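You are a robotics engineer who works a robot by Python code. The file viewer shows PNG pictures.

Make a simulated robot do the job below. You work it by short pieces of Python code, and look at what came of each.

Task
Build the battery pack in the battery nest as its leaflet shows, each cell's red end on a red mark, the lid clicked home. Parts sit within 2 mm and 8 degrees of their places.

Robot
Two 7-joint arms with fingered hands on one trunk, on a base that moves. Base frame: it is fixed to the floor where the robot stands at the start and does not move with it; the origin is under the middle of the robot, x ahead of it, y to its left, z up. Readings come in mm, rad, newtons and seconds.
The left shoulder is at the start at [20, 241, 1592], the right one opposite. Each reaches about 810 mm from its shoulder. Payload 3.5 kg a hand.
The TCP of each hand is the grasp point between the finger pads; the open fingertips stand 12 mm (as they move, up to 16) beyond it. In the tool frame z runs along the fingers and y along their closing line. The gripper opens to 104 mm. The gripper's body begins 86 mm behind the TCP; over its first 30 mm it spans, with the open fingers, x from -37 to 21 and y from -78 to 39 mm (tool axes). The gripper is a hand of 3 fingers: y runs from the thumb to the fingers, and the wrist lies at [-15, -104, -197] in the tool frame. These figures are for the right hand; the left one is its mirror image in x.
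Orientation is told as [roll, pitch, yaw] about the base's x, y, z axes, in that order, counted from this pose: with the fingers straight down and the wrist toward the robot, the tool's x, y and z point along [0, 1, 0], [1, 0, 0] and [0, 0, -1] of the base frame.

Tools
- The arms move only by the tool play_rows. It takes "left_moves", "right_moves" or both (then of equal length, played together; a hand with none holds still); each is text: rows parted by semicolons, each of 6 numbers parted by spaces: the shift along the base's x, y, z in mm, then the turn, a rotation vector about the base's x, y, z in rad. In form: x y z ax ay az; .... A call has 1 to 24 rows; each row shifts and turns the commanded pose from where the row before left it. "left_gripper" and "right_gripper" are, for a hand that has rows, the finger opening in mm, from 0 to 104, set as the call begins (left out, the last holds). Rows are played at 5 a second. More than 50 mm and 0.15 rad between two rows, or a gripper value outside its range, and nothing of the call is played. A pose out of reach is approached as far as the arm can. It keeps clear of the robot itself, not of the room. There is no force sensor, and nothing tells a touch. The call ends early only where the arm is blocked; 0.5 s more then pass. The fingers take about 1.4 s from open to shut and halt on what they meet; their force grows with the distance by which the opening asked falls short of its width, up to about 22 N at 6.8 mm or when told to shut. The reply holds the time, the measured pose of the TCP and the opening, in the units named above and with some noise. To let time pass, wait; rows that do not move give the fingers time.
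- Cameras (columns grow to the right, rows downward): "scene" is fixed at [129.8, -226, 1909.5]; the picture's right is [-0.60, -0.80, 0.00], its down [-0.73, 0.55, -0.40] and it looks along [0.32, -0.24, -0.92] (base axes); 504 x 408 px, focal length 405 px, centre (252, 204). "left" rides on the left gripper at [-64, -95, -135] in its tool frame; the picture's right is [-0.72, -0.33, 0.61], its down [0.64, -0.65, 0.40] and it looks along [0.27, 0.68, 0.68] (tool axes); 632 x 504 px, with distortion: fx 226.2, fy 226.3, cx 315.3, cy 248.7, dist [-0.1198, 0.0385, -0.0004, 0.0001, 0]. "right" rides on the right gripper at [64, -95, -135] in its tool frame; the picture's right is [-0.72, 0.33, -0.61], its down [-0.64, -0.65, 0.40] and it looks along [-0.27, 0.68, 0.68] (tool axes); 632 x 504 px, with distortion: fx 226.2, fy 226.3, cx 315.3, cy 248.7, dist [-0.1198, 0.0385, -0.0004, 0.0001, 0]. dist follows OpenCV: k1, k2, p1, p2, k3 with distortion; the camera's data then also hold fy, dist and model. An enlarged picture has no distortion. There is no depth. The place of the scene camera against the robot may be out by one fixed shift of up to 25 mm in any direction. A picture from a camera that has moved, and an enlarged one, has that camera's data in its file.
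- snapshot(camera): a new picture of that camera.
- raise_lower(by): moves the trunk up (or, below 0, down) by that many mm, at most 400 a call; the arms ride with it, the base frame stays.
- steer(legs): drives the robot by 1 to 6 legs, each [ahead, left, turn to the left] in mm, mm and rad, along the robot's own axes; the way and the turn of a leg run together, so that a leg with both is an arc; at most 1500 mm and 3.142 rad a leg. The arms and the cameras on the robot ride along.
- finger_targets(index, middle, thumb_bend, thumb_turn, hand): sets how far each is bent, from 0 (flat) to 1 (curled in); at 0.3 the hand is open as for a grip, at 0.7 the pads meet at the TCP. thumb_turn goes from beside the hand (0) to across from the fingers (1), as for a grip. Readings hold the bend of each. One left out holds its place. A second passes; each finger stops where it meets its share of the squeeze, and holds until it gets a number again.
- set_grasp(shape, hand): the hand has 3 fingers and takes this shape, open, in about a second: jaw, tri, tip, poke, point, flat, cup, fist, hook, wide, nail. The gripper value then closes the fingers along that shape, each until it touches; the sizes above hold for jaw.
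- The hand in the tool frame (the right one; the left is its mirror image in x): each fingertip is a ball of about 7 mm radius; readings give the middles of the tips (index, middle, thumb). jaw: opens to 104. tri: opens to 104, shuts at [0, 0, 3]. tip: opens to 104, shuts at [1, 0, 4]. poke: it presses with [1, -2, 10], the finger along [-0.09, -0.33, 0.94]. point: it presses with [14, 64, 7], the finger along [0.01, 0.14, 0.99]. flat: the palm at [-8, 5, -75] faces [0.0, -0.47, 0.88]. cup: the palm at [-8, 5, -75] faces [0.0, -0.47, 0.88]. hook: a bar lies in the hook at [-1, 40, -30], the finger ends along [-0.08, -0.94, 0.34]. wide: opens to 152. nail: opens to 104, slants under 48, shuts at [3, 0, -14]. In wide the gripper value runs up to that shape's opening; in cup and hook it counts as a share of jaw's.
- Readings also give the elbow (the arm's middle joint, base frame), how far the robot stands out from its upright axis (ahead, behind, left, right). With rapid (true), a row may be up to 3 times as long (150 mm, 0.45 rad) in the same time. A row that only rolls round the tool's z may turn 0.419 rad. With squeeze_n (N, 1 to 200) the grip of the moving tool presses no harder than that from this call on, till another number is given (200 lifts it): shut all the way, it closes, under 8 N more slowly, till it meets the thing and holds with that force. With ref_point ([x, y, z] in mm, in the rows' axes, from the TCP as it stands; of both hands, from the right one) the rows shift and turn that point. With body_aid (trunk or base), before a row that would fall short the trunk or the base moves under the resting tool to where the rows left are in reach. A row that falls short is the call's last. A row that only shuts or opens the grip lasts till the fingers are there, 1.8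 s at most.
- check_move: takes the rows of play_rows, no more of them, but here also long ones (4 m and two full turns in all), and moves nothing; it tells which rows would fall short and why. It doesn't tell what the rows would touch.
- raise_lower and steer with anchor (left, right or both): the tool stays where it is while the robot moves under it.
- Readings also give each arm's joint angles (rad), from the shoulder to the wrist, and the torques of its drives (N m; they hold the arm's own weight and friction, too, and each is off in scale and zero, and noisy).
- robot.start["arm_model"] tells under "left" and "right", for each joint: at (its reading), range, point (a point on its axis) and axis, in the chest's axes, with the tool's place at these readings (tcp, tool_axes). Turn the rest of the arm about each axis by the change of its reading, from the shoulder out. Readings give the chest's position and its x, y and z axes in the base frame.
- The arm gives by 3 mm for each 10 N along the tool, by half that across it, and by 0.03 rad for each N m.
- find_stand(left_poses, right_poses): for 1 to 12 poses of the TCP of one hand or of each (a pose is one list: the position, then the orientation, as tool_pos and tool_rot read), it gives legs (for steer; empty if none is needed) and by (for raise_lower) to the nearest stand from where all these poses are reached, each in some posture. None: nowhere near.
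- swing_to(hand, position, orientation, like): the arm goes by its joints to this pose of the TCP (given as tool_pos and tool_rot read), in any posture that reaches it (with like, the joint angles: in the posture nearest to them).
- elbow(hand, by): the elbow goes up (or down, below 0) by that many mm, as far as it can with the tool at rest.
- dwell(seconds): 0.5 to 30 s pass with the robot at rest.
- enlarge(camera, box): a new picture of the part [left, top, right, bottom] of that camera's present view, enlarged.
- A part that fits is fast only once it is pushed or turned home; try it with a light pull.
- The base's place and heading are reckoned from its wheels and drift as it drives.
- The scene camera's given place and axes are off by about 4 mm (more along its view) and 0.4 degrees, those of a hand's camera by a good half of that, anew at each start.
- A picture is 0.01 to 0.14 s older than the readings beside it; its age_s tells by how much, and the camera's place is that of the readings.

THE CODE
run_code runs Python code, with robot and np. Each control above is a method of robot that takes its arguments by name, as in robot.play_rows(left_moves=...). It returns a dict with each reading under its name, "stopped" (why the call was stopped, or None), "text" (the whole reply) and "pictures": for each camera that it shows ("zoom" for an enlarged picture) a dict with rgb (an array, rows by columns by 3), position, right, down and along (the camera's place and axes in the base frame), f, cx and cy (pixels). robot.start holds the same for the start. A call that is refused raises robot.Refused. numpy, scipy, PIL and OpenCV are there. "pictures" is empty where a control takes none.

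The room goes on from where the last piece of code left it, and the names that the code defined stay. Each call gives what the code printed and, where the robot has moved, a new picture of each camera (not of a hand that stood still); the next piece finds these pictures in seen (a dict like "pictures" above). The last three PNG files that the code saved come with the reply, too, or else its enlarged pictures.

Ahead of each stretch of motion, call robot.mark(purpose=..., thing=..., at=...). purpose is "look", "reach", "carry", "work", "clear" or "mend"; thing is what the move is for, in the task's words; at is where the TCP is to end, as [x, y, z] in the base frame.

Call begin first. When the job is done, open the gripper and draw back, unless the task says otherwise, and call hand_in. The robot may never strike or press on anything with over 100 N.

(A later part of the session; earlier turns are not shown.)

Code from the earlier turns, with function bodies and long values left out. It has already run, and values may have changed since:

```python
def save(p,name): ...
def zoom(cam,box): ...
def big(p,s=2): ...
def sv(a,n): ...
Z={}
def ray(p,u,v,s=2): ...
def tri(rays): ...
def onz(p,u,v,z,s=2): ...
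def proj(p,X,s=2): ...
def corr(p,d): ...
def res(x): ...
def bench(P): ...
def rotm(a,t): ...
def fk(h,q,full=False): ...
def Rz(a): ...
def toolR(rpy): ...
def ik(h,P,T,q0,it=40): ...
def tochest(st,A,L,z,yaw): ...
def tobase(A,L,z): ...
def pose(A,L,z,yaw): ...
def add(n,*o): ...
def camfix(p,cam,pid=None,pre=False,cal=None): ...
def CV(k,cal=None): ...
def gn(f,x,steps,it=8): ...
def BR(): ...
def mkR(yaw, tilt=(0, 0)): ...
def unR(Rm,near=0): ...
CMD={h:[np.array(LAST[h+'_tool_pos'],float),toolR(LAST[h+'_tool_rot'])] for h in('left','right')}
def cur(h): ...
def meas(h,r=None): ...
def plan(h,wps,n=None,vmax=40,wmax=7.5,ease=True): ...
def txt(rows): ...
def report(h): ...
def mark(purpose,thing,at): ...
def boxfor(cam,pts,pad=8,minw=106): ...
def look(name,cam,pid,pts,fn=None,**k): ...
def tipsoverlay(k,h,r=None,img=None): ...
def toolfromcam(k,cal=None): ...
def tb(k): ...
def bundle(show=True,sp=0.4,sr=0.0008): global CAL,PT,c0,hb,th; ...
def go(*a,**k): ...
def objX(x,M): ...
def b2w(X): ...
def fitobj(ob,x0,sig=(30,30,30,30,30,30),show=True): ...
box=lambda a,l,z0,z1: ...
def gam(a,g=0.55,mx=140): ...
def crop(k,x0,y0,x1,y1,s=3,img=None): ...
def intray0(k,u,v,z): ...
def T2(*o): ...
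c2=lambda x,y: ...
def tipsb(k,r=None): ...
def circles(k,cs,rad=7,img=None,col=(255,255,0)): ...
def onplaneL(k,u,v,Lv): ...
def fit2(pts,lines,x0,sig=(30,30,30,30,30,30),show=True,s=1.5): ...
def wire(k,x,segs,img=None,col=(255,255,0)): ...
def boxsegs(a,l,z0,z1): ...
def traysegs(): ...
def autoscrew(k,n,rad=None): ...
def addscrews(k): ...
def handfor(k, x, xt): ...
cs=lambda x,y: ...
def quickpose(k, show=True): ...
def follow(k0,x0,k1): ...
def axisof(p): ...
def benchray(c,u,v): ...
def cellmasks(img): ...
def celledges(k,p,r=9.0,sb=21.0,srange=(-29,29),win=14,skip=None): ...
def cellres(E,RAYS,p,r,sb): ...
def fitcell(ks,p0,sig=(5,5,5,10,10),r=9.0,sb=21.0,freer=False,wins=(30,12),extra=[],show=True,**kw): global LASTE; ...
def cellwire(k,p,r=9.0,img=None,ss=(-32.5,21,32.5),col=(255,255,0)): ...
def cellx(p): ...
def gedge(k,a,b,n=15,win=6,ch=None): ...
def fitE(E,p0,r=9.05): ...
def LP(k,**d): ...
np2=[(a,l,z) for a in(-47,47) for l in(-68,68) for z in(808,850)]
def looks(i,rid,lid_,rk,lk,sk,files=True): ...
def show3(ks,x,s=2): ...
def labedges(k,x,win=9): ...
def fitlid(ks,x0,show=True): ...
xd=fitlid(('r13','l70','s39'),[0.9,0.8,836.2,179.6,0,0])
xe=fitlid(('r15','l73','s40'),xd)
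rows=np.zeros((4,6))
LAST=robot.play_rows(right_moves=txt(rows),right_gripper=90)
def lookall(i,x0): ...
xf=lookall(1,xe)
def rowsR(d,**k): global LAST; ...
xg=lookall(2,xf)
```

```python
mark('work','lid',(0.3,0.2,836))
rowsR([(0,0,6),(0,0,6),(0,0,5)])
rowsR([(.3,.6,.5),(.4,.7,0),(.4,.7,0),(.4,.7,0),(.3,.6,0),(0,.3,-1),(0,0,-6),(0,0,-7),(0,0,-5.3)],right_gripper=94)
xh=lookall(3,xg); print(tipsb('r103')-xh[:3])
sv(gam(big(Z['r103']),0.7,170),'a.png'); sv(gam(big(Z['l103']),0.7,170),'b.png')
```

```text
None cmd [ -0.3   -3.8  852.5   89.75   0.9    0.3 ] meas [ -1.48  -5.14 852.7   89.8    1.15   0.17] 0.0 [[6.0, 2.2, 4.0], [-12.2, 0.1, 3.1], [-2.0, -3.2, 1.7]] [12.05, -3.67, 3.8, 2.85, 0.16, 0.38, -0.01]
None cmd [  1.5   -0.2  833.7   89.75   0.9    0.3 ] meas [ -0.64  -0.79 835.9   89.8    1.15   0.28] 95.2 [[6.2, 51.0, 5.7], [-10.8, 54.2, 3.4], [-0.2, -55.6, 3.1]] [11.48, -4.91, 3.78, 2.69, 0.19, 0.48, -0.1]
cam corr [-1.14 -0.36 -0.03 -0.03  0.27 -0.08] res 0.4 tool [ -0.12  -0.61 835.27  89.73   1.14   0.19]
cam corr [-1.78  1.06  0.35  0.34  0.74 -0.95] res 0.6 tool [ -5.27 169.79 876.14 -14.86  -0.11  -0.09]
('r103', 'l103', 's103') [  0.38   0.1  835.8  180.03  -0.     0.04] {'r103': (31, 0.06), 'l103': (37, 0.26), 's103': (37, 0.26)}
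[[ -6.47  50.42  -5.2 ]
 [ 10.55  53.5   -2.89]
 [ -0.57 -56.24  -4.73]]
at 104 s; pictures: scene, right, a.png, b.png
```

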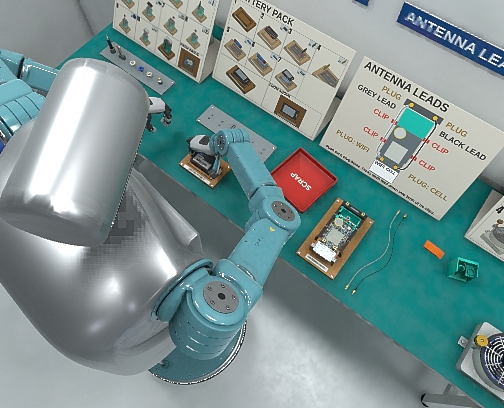

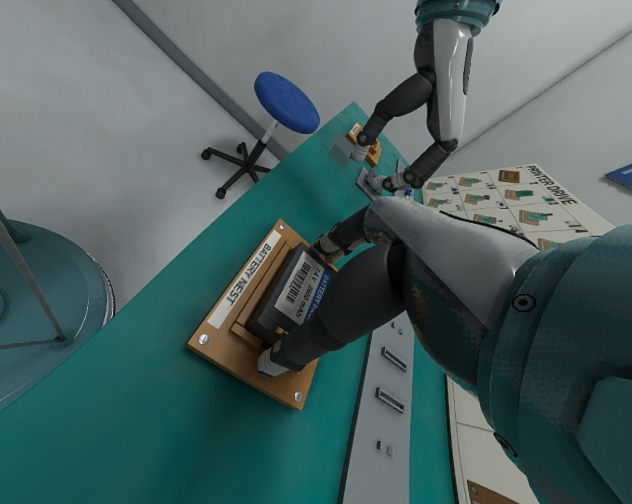

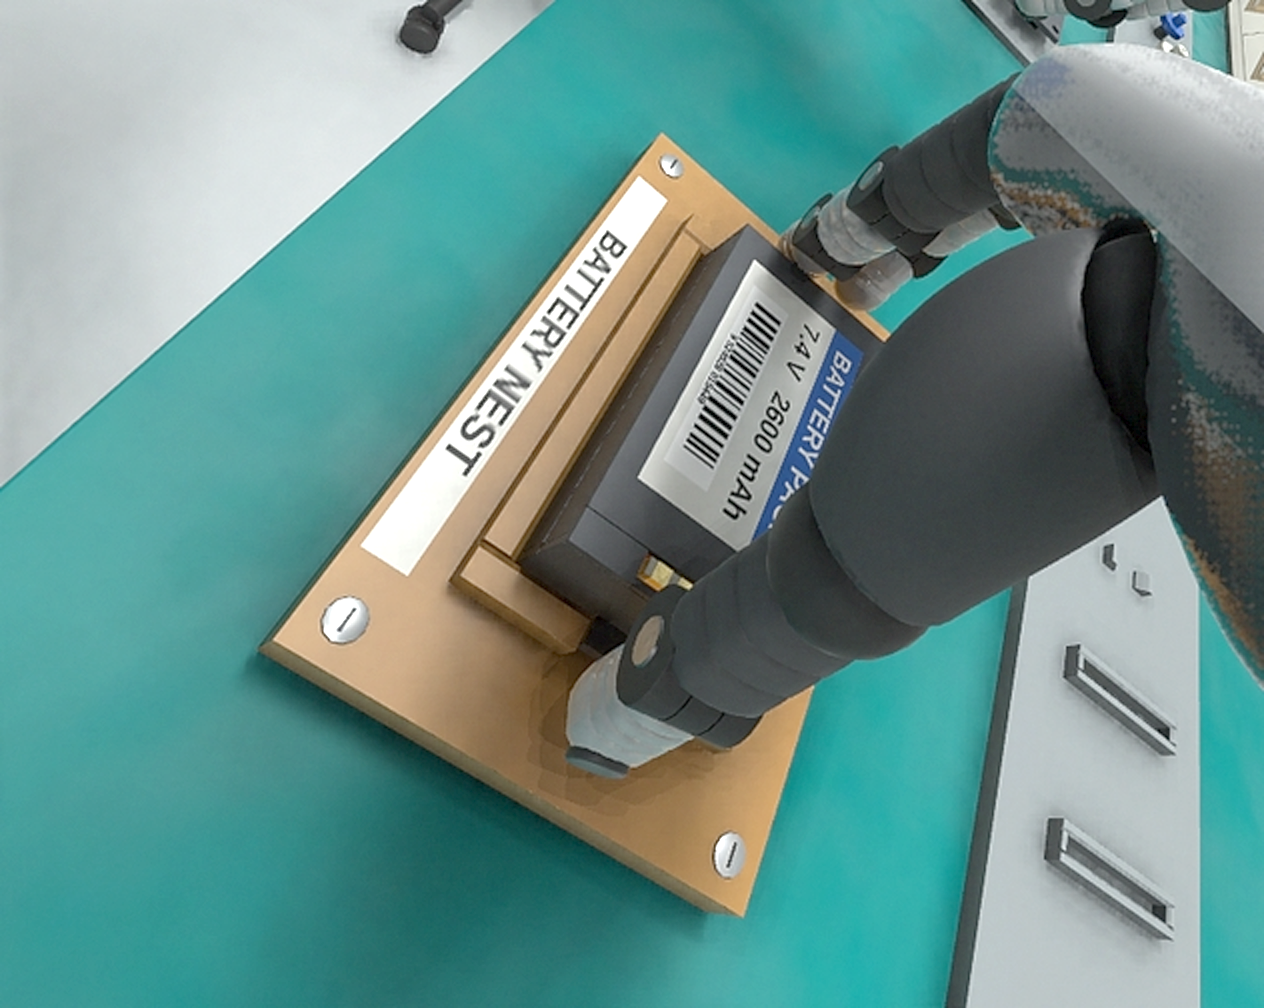

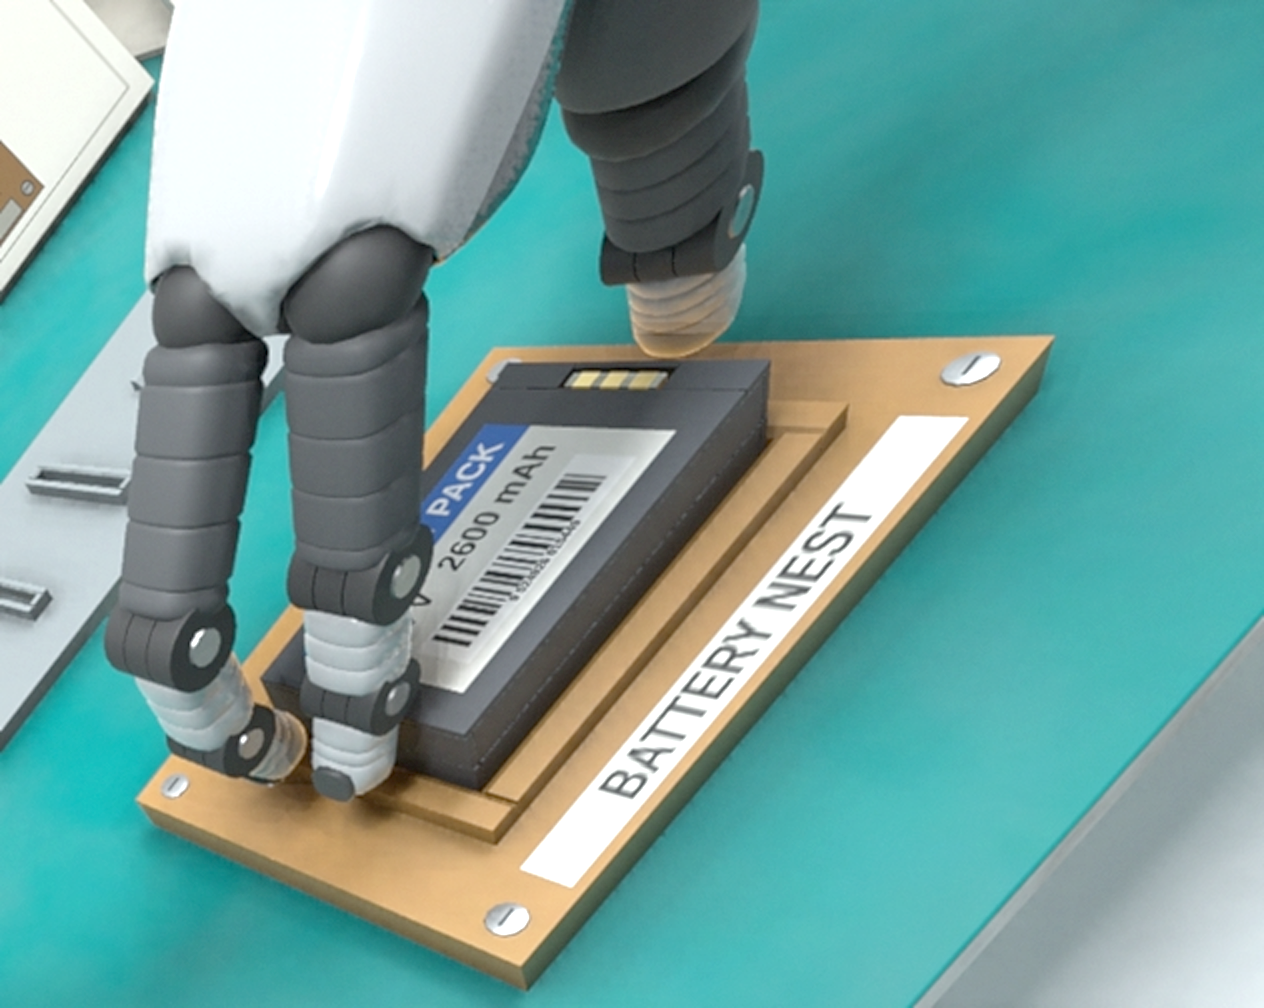

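```python
mark('work','lid',(0.3,0.2,838.5))
go(right=[cur('right')],rg=0,sq=8); print(LAST['right_fingertips'])
rowsR([(0,0,2),(0,0,2)])
xi=lookall(4,xh+[0,0,2.5,0,0,0])
look('l76','left','L104',[(a,l,z) for a in(-24,-5) for l in(-42,42) for z in(818,838)])
look('r17','right','R104',[(a,l,z) for a in(-24,-5) for l in(-20,-42) for z in(818,838)])
sv(gam(big(Z['r17']),0.7,120),'a.png'); sv(gam(big(Z['l76']),0.7,120),'b.png')
```

```text
right cmd [  1.5   -0.2  833.7   89.75   0.9    0.3 ] meas-cmd [-2.26 -0.66  2.4   0.05  0.25 -0.13] gap 84.0 q [0.953, -0.157, -1.508, 1.007, 1.312, -0.796, -0.681]
t 106.0 chest [470.3, -183.2, 1292.4]
[[6.1, 49.5, 5.0], [-11.1, 46.8, 4.6], [1.0, -44.0, 3.7]]
None cmd [  1.5   -0.2  837.7   89.75   0.9    0.3 ] meas [ -0.07  -0.97 839.2   89.8    1.26   0.17] 84.0 [[5.7, 48.5, 5.1], [-11.1, 46.8, 4.6], [1.0, -44.0, 3.7]] [12.49, -4.24, 4.36, 3.38, 0.27, 0.5, -0.01]
cam corr [-1.02  0.14  0.23  0.13  0.15  0.05] res 0.6 tool [ -0.23  -0.47 838.41  89.79   1.06   0.18]
cam corr [-1.83  1.05  0.34  0.35  0.77 -0.94] res 0.6 tool [ -5.26 169.82 876.12 -14.86  -0.12  -0.08]
('r104', 'l104', 's104') [  0.07   0.61 838.37 179.39  -0.02   0.28] {'r104': (33, 0.12), 'l104': (37, 0.23), 's104': (38, 0.3)}
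at 107 s; pictures: scene, right, a.png, b.png
```

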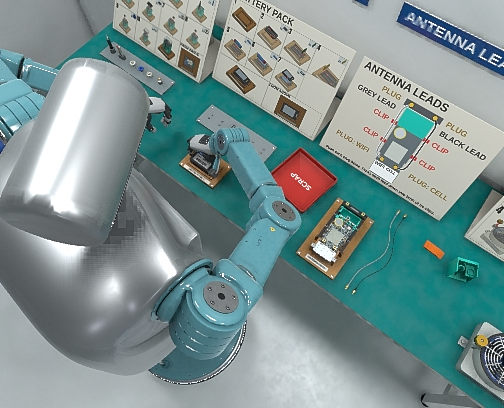

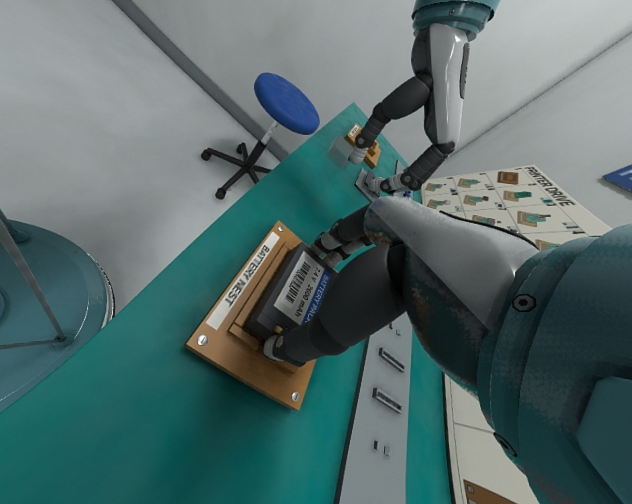

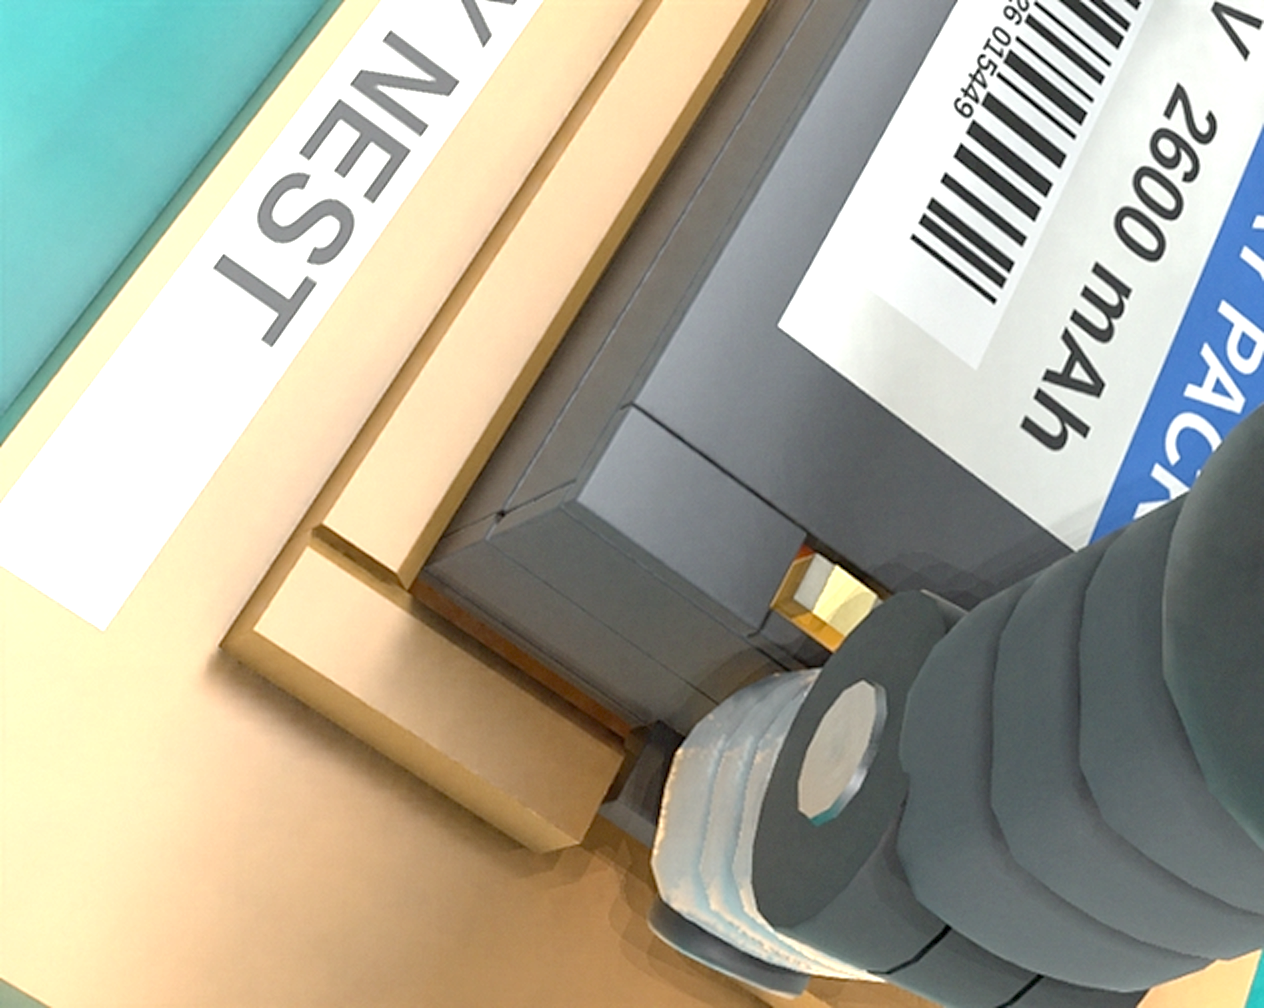

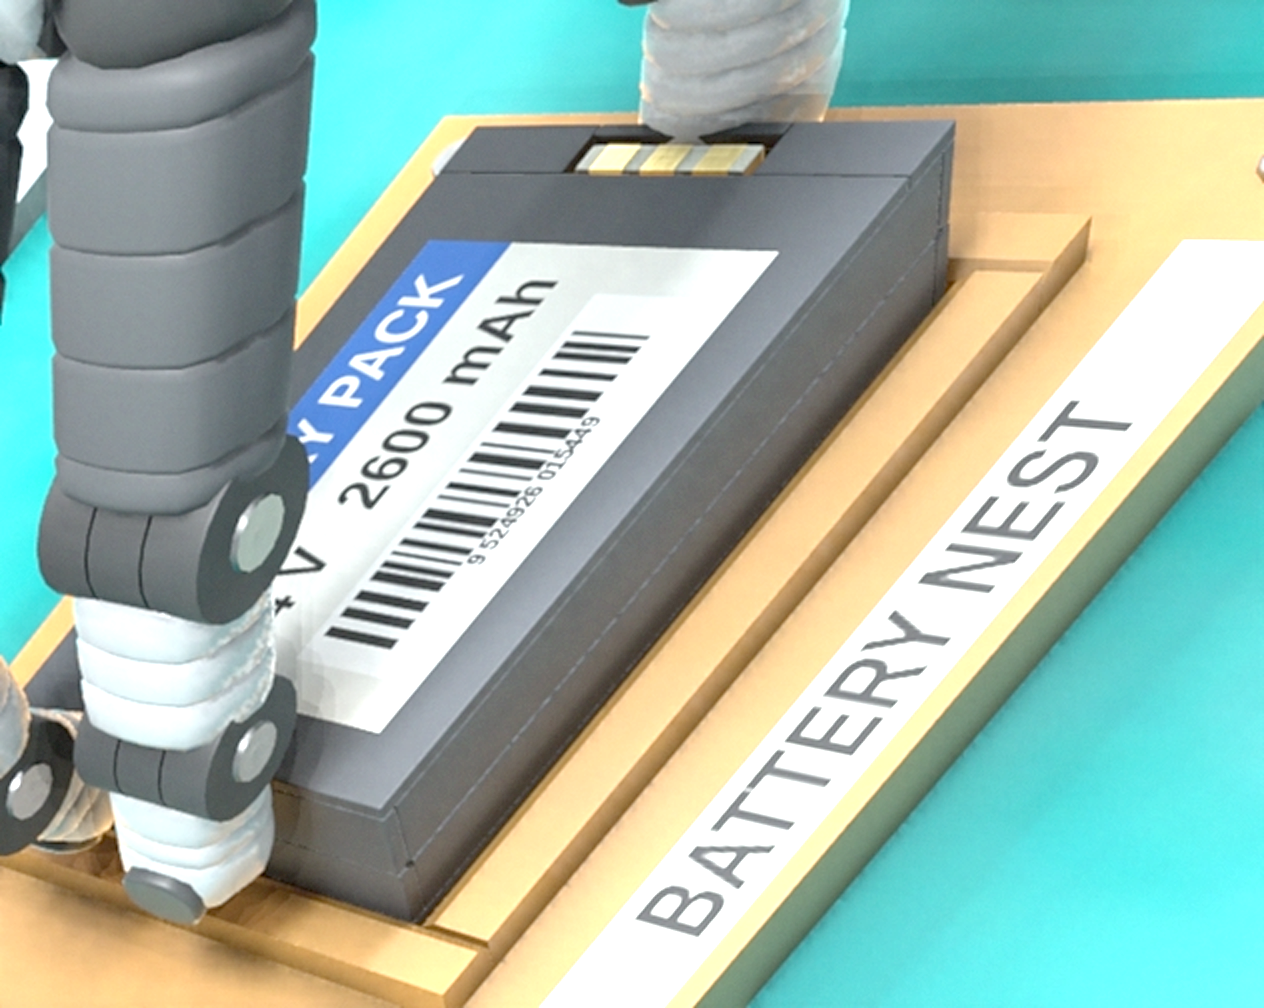

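```python
mark('work','lid',(0.2,0.2,835.3))
go(right=[(1.55,-0.55,833.2,90.1,0.9,0.3)],n=2)
mark('clear','lid',(-20,-70,940))
rowsR([(0,0,0),(0,0,0)],right_gripper=104)
go(right=[(1.5,-0.5,868,90,0.5,0),(-20,-70,940,80,0,0)],left=[cur('left')],lg=80,rg=104)
xj=lookall(5,xh)
sv(gam(big(Z['r105']),0.7,170),'a.png'); sv(gam(big(Z['l105']),0.7,170),'b.png'); sv(gam(big(Z['s105']),0.7,200),'c.png')
```

```text
right cmd [  1.55  -0.55 833.2   90.1    0.9    0.3 ] meas-cmd [-0.35 -0.72  1.2  -0.3   0.36 -0.13] gap 80.9 q [0.951, -0.157, -1.506, 1.004, 1.312, -0.794, -0.684]
t 107.8 chest [470.5, -183.2, 1292.4]
None cmd [  1.55  -0.55 833.2   90.1    0.9    0.3 ] meas [  1.21  -1.58 834.    89.8    1.26   0.17] 101.1 [[6.6, 57.9, 3.2], [-11.6, 59.2, 4.0], [-0.2, -59.6, 1.7]] [11.47, -4.83, 3.6, 2.99, 0.21, 0.36, -0.06]
left cmd [ -5.08 169.92 875.   -15.     0.     0.  ] meas-cmd [-0.29 -0.67  0.8   0.01 -0.11  0.03] gap 80.4 q [-0.169, 1.424, -0.56, 2.18, 0.23, -0.634, 1.161]
right cmd [-20. -70. 940.  80.   0.   0.] meas-cmd [-2.03 -1.53  1.9  -0.46  0.52 -0.33] gap 101.2 q [1.105, 0.194, -1.487, 1.716, 1.065, -0.962, -0.033]
t 110.8 chest [470.5, -183.3, 1292.4]
cam corr [-0.86  0.25 -0.75  0.17  0.84  0.62] res 0.7 tool [-22.48 -70.8  942.33  79.47   0.51  -0.25]
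cam corr [-1.8   1.08  0.43  0.32  0.76 -0.91] res 0.5 tool [ -5.36 169.94 875.98 -14.86  -0.14  -0.08]
('r105', 'l105', 's105') [  0.43  -0.71 835.76 179.98  -0.03  -0.  ] {'r105': (44, 0.31), 'l105': (44, 0.16), 's105': (44, 0.33)}
at 111 s; pictures: scene, right, left, a.png, b.png, c.png
```

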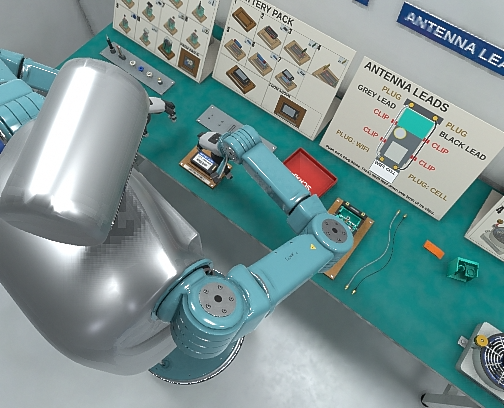

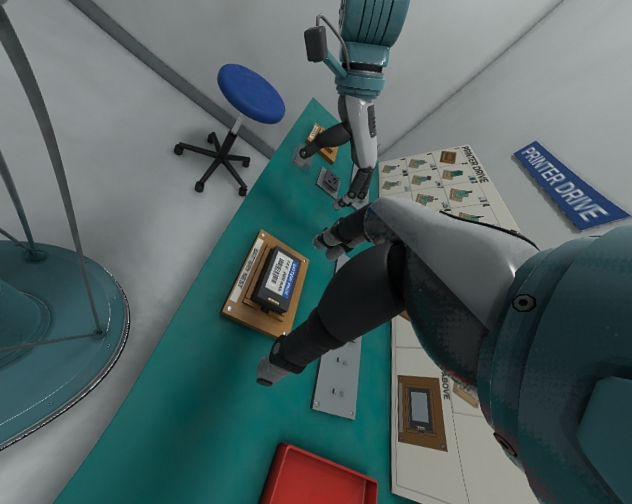

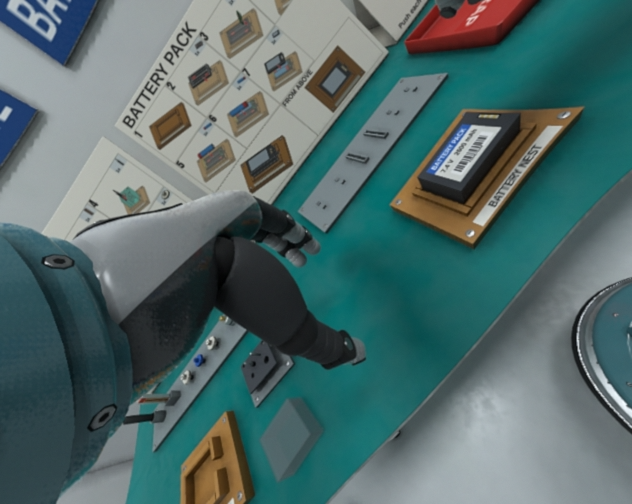

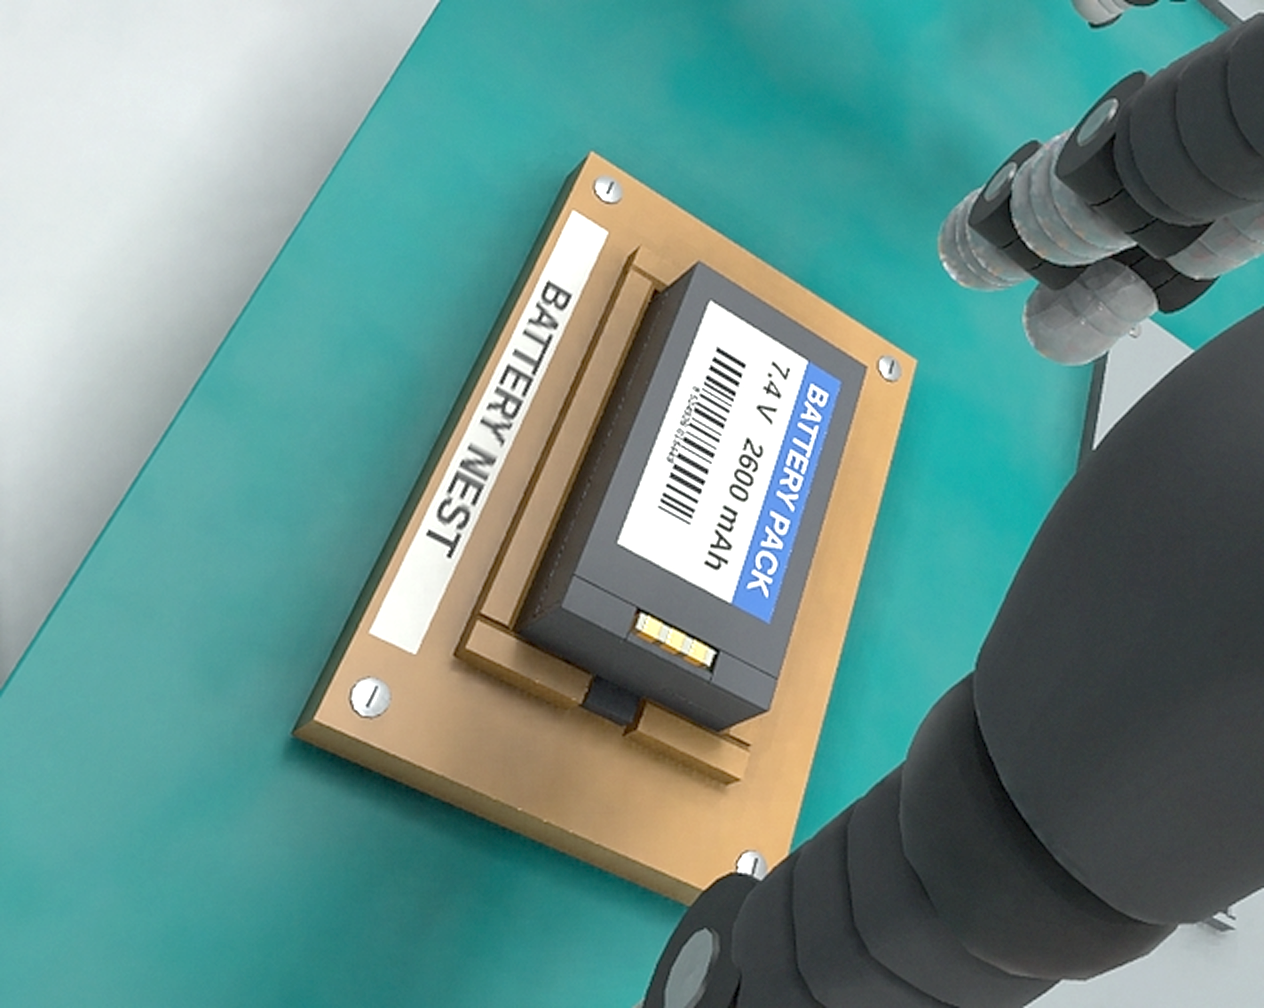

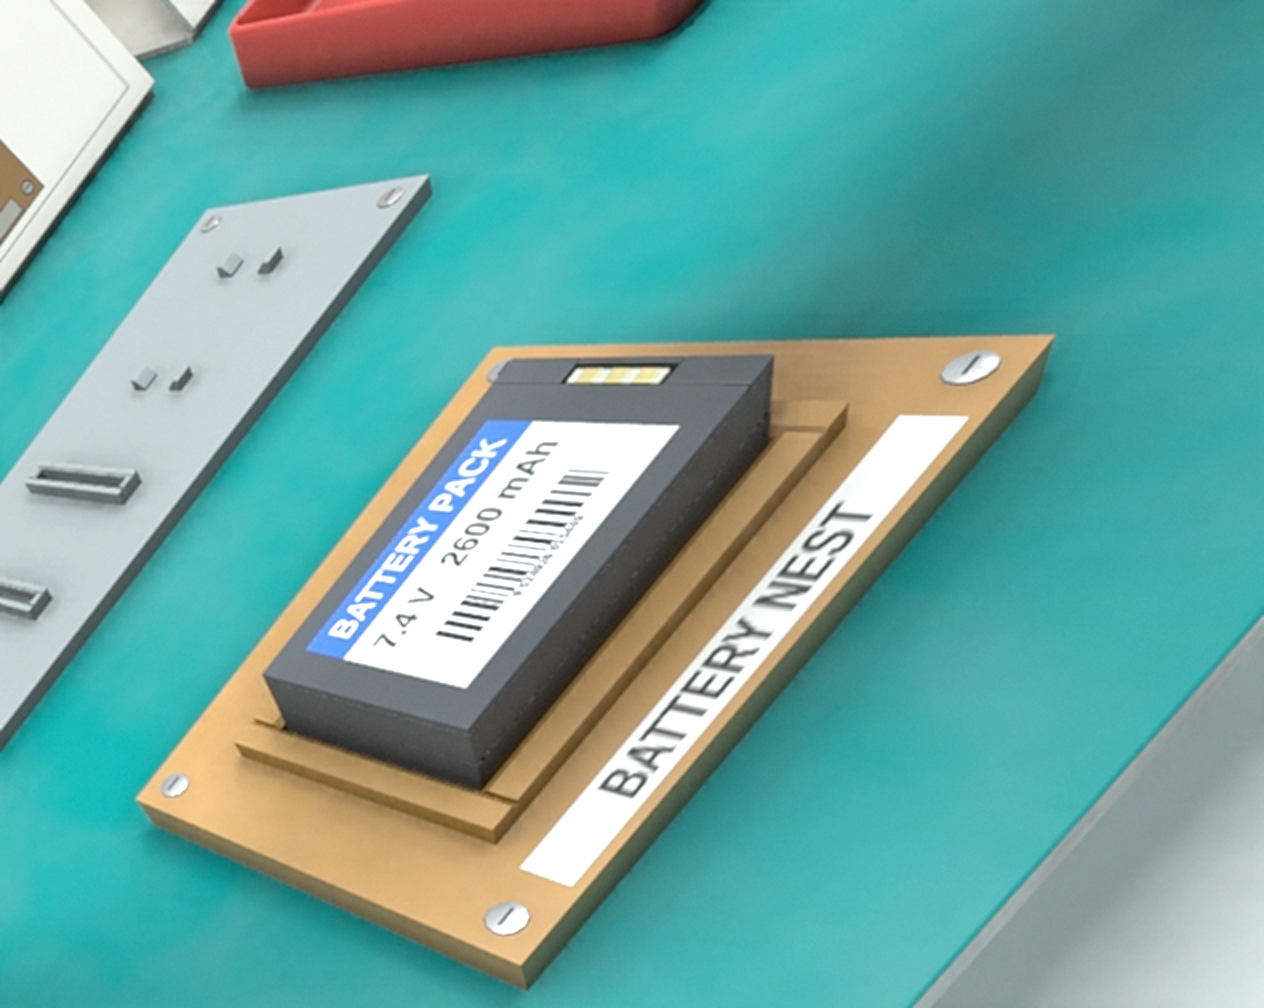

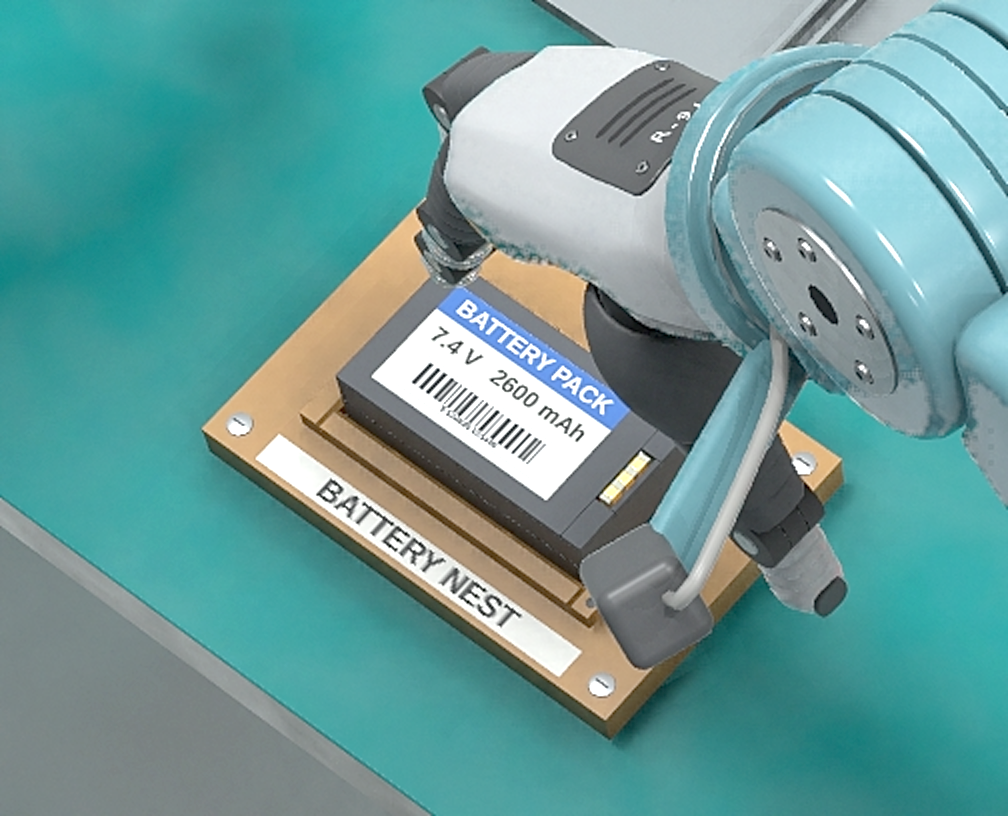

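Request:
hand_in()

```text
Handed in.
```

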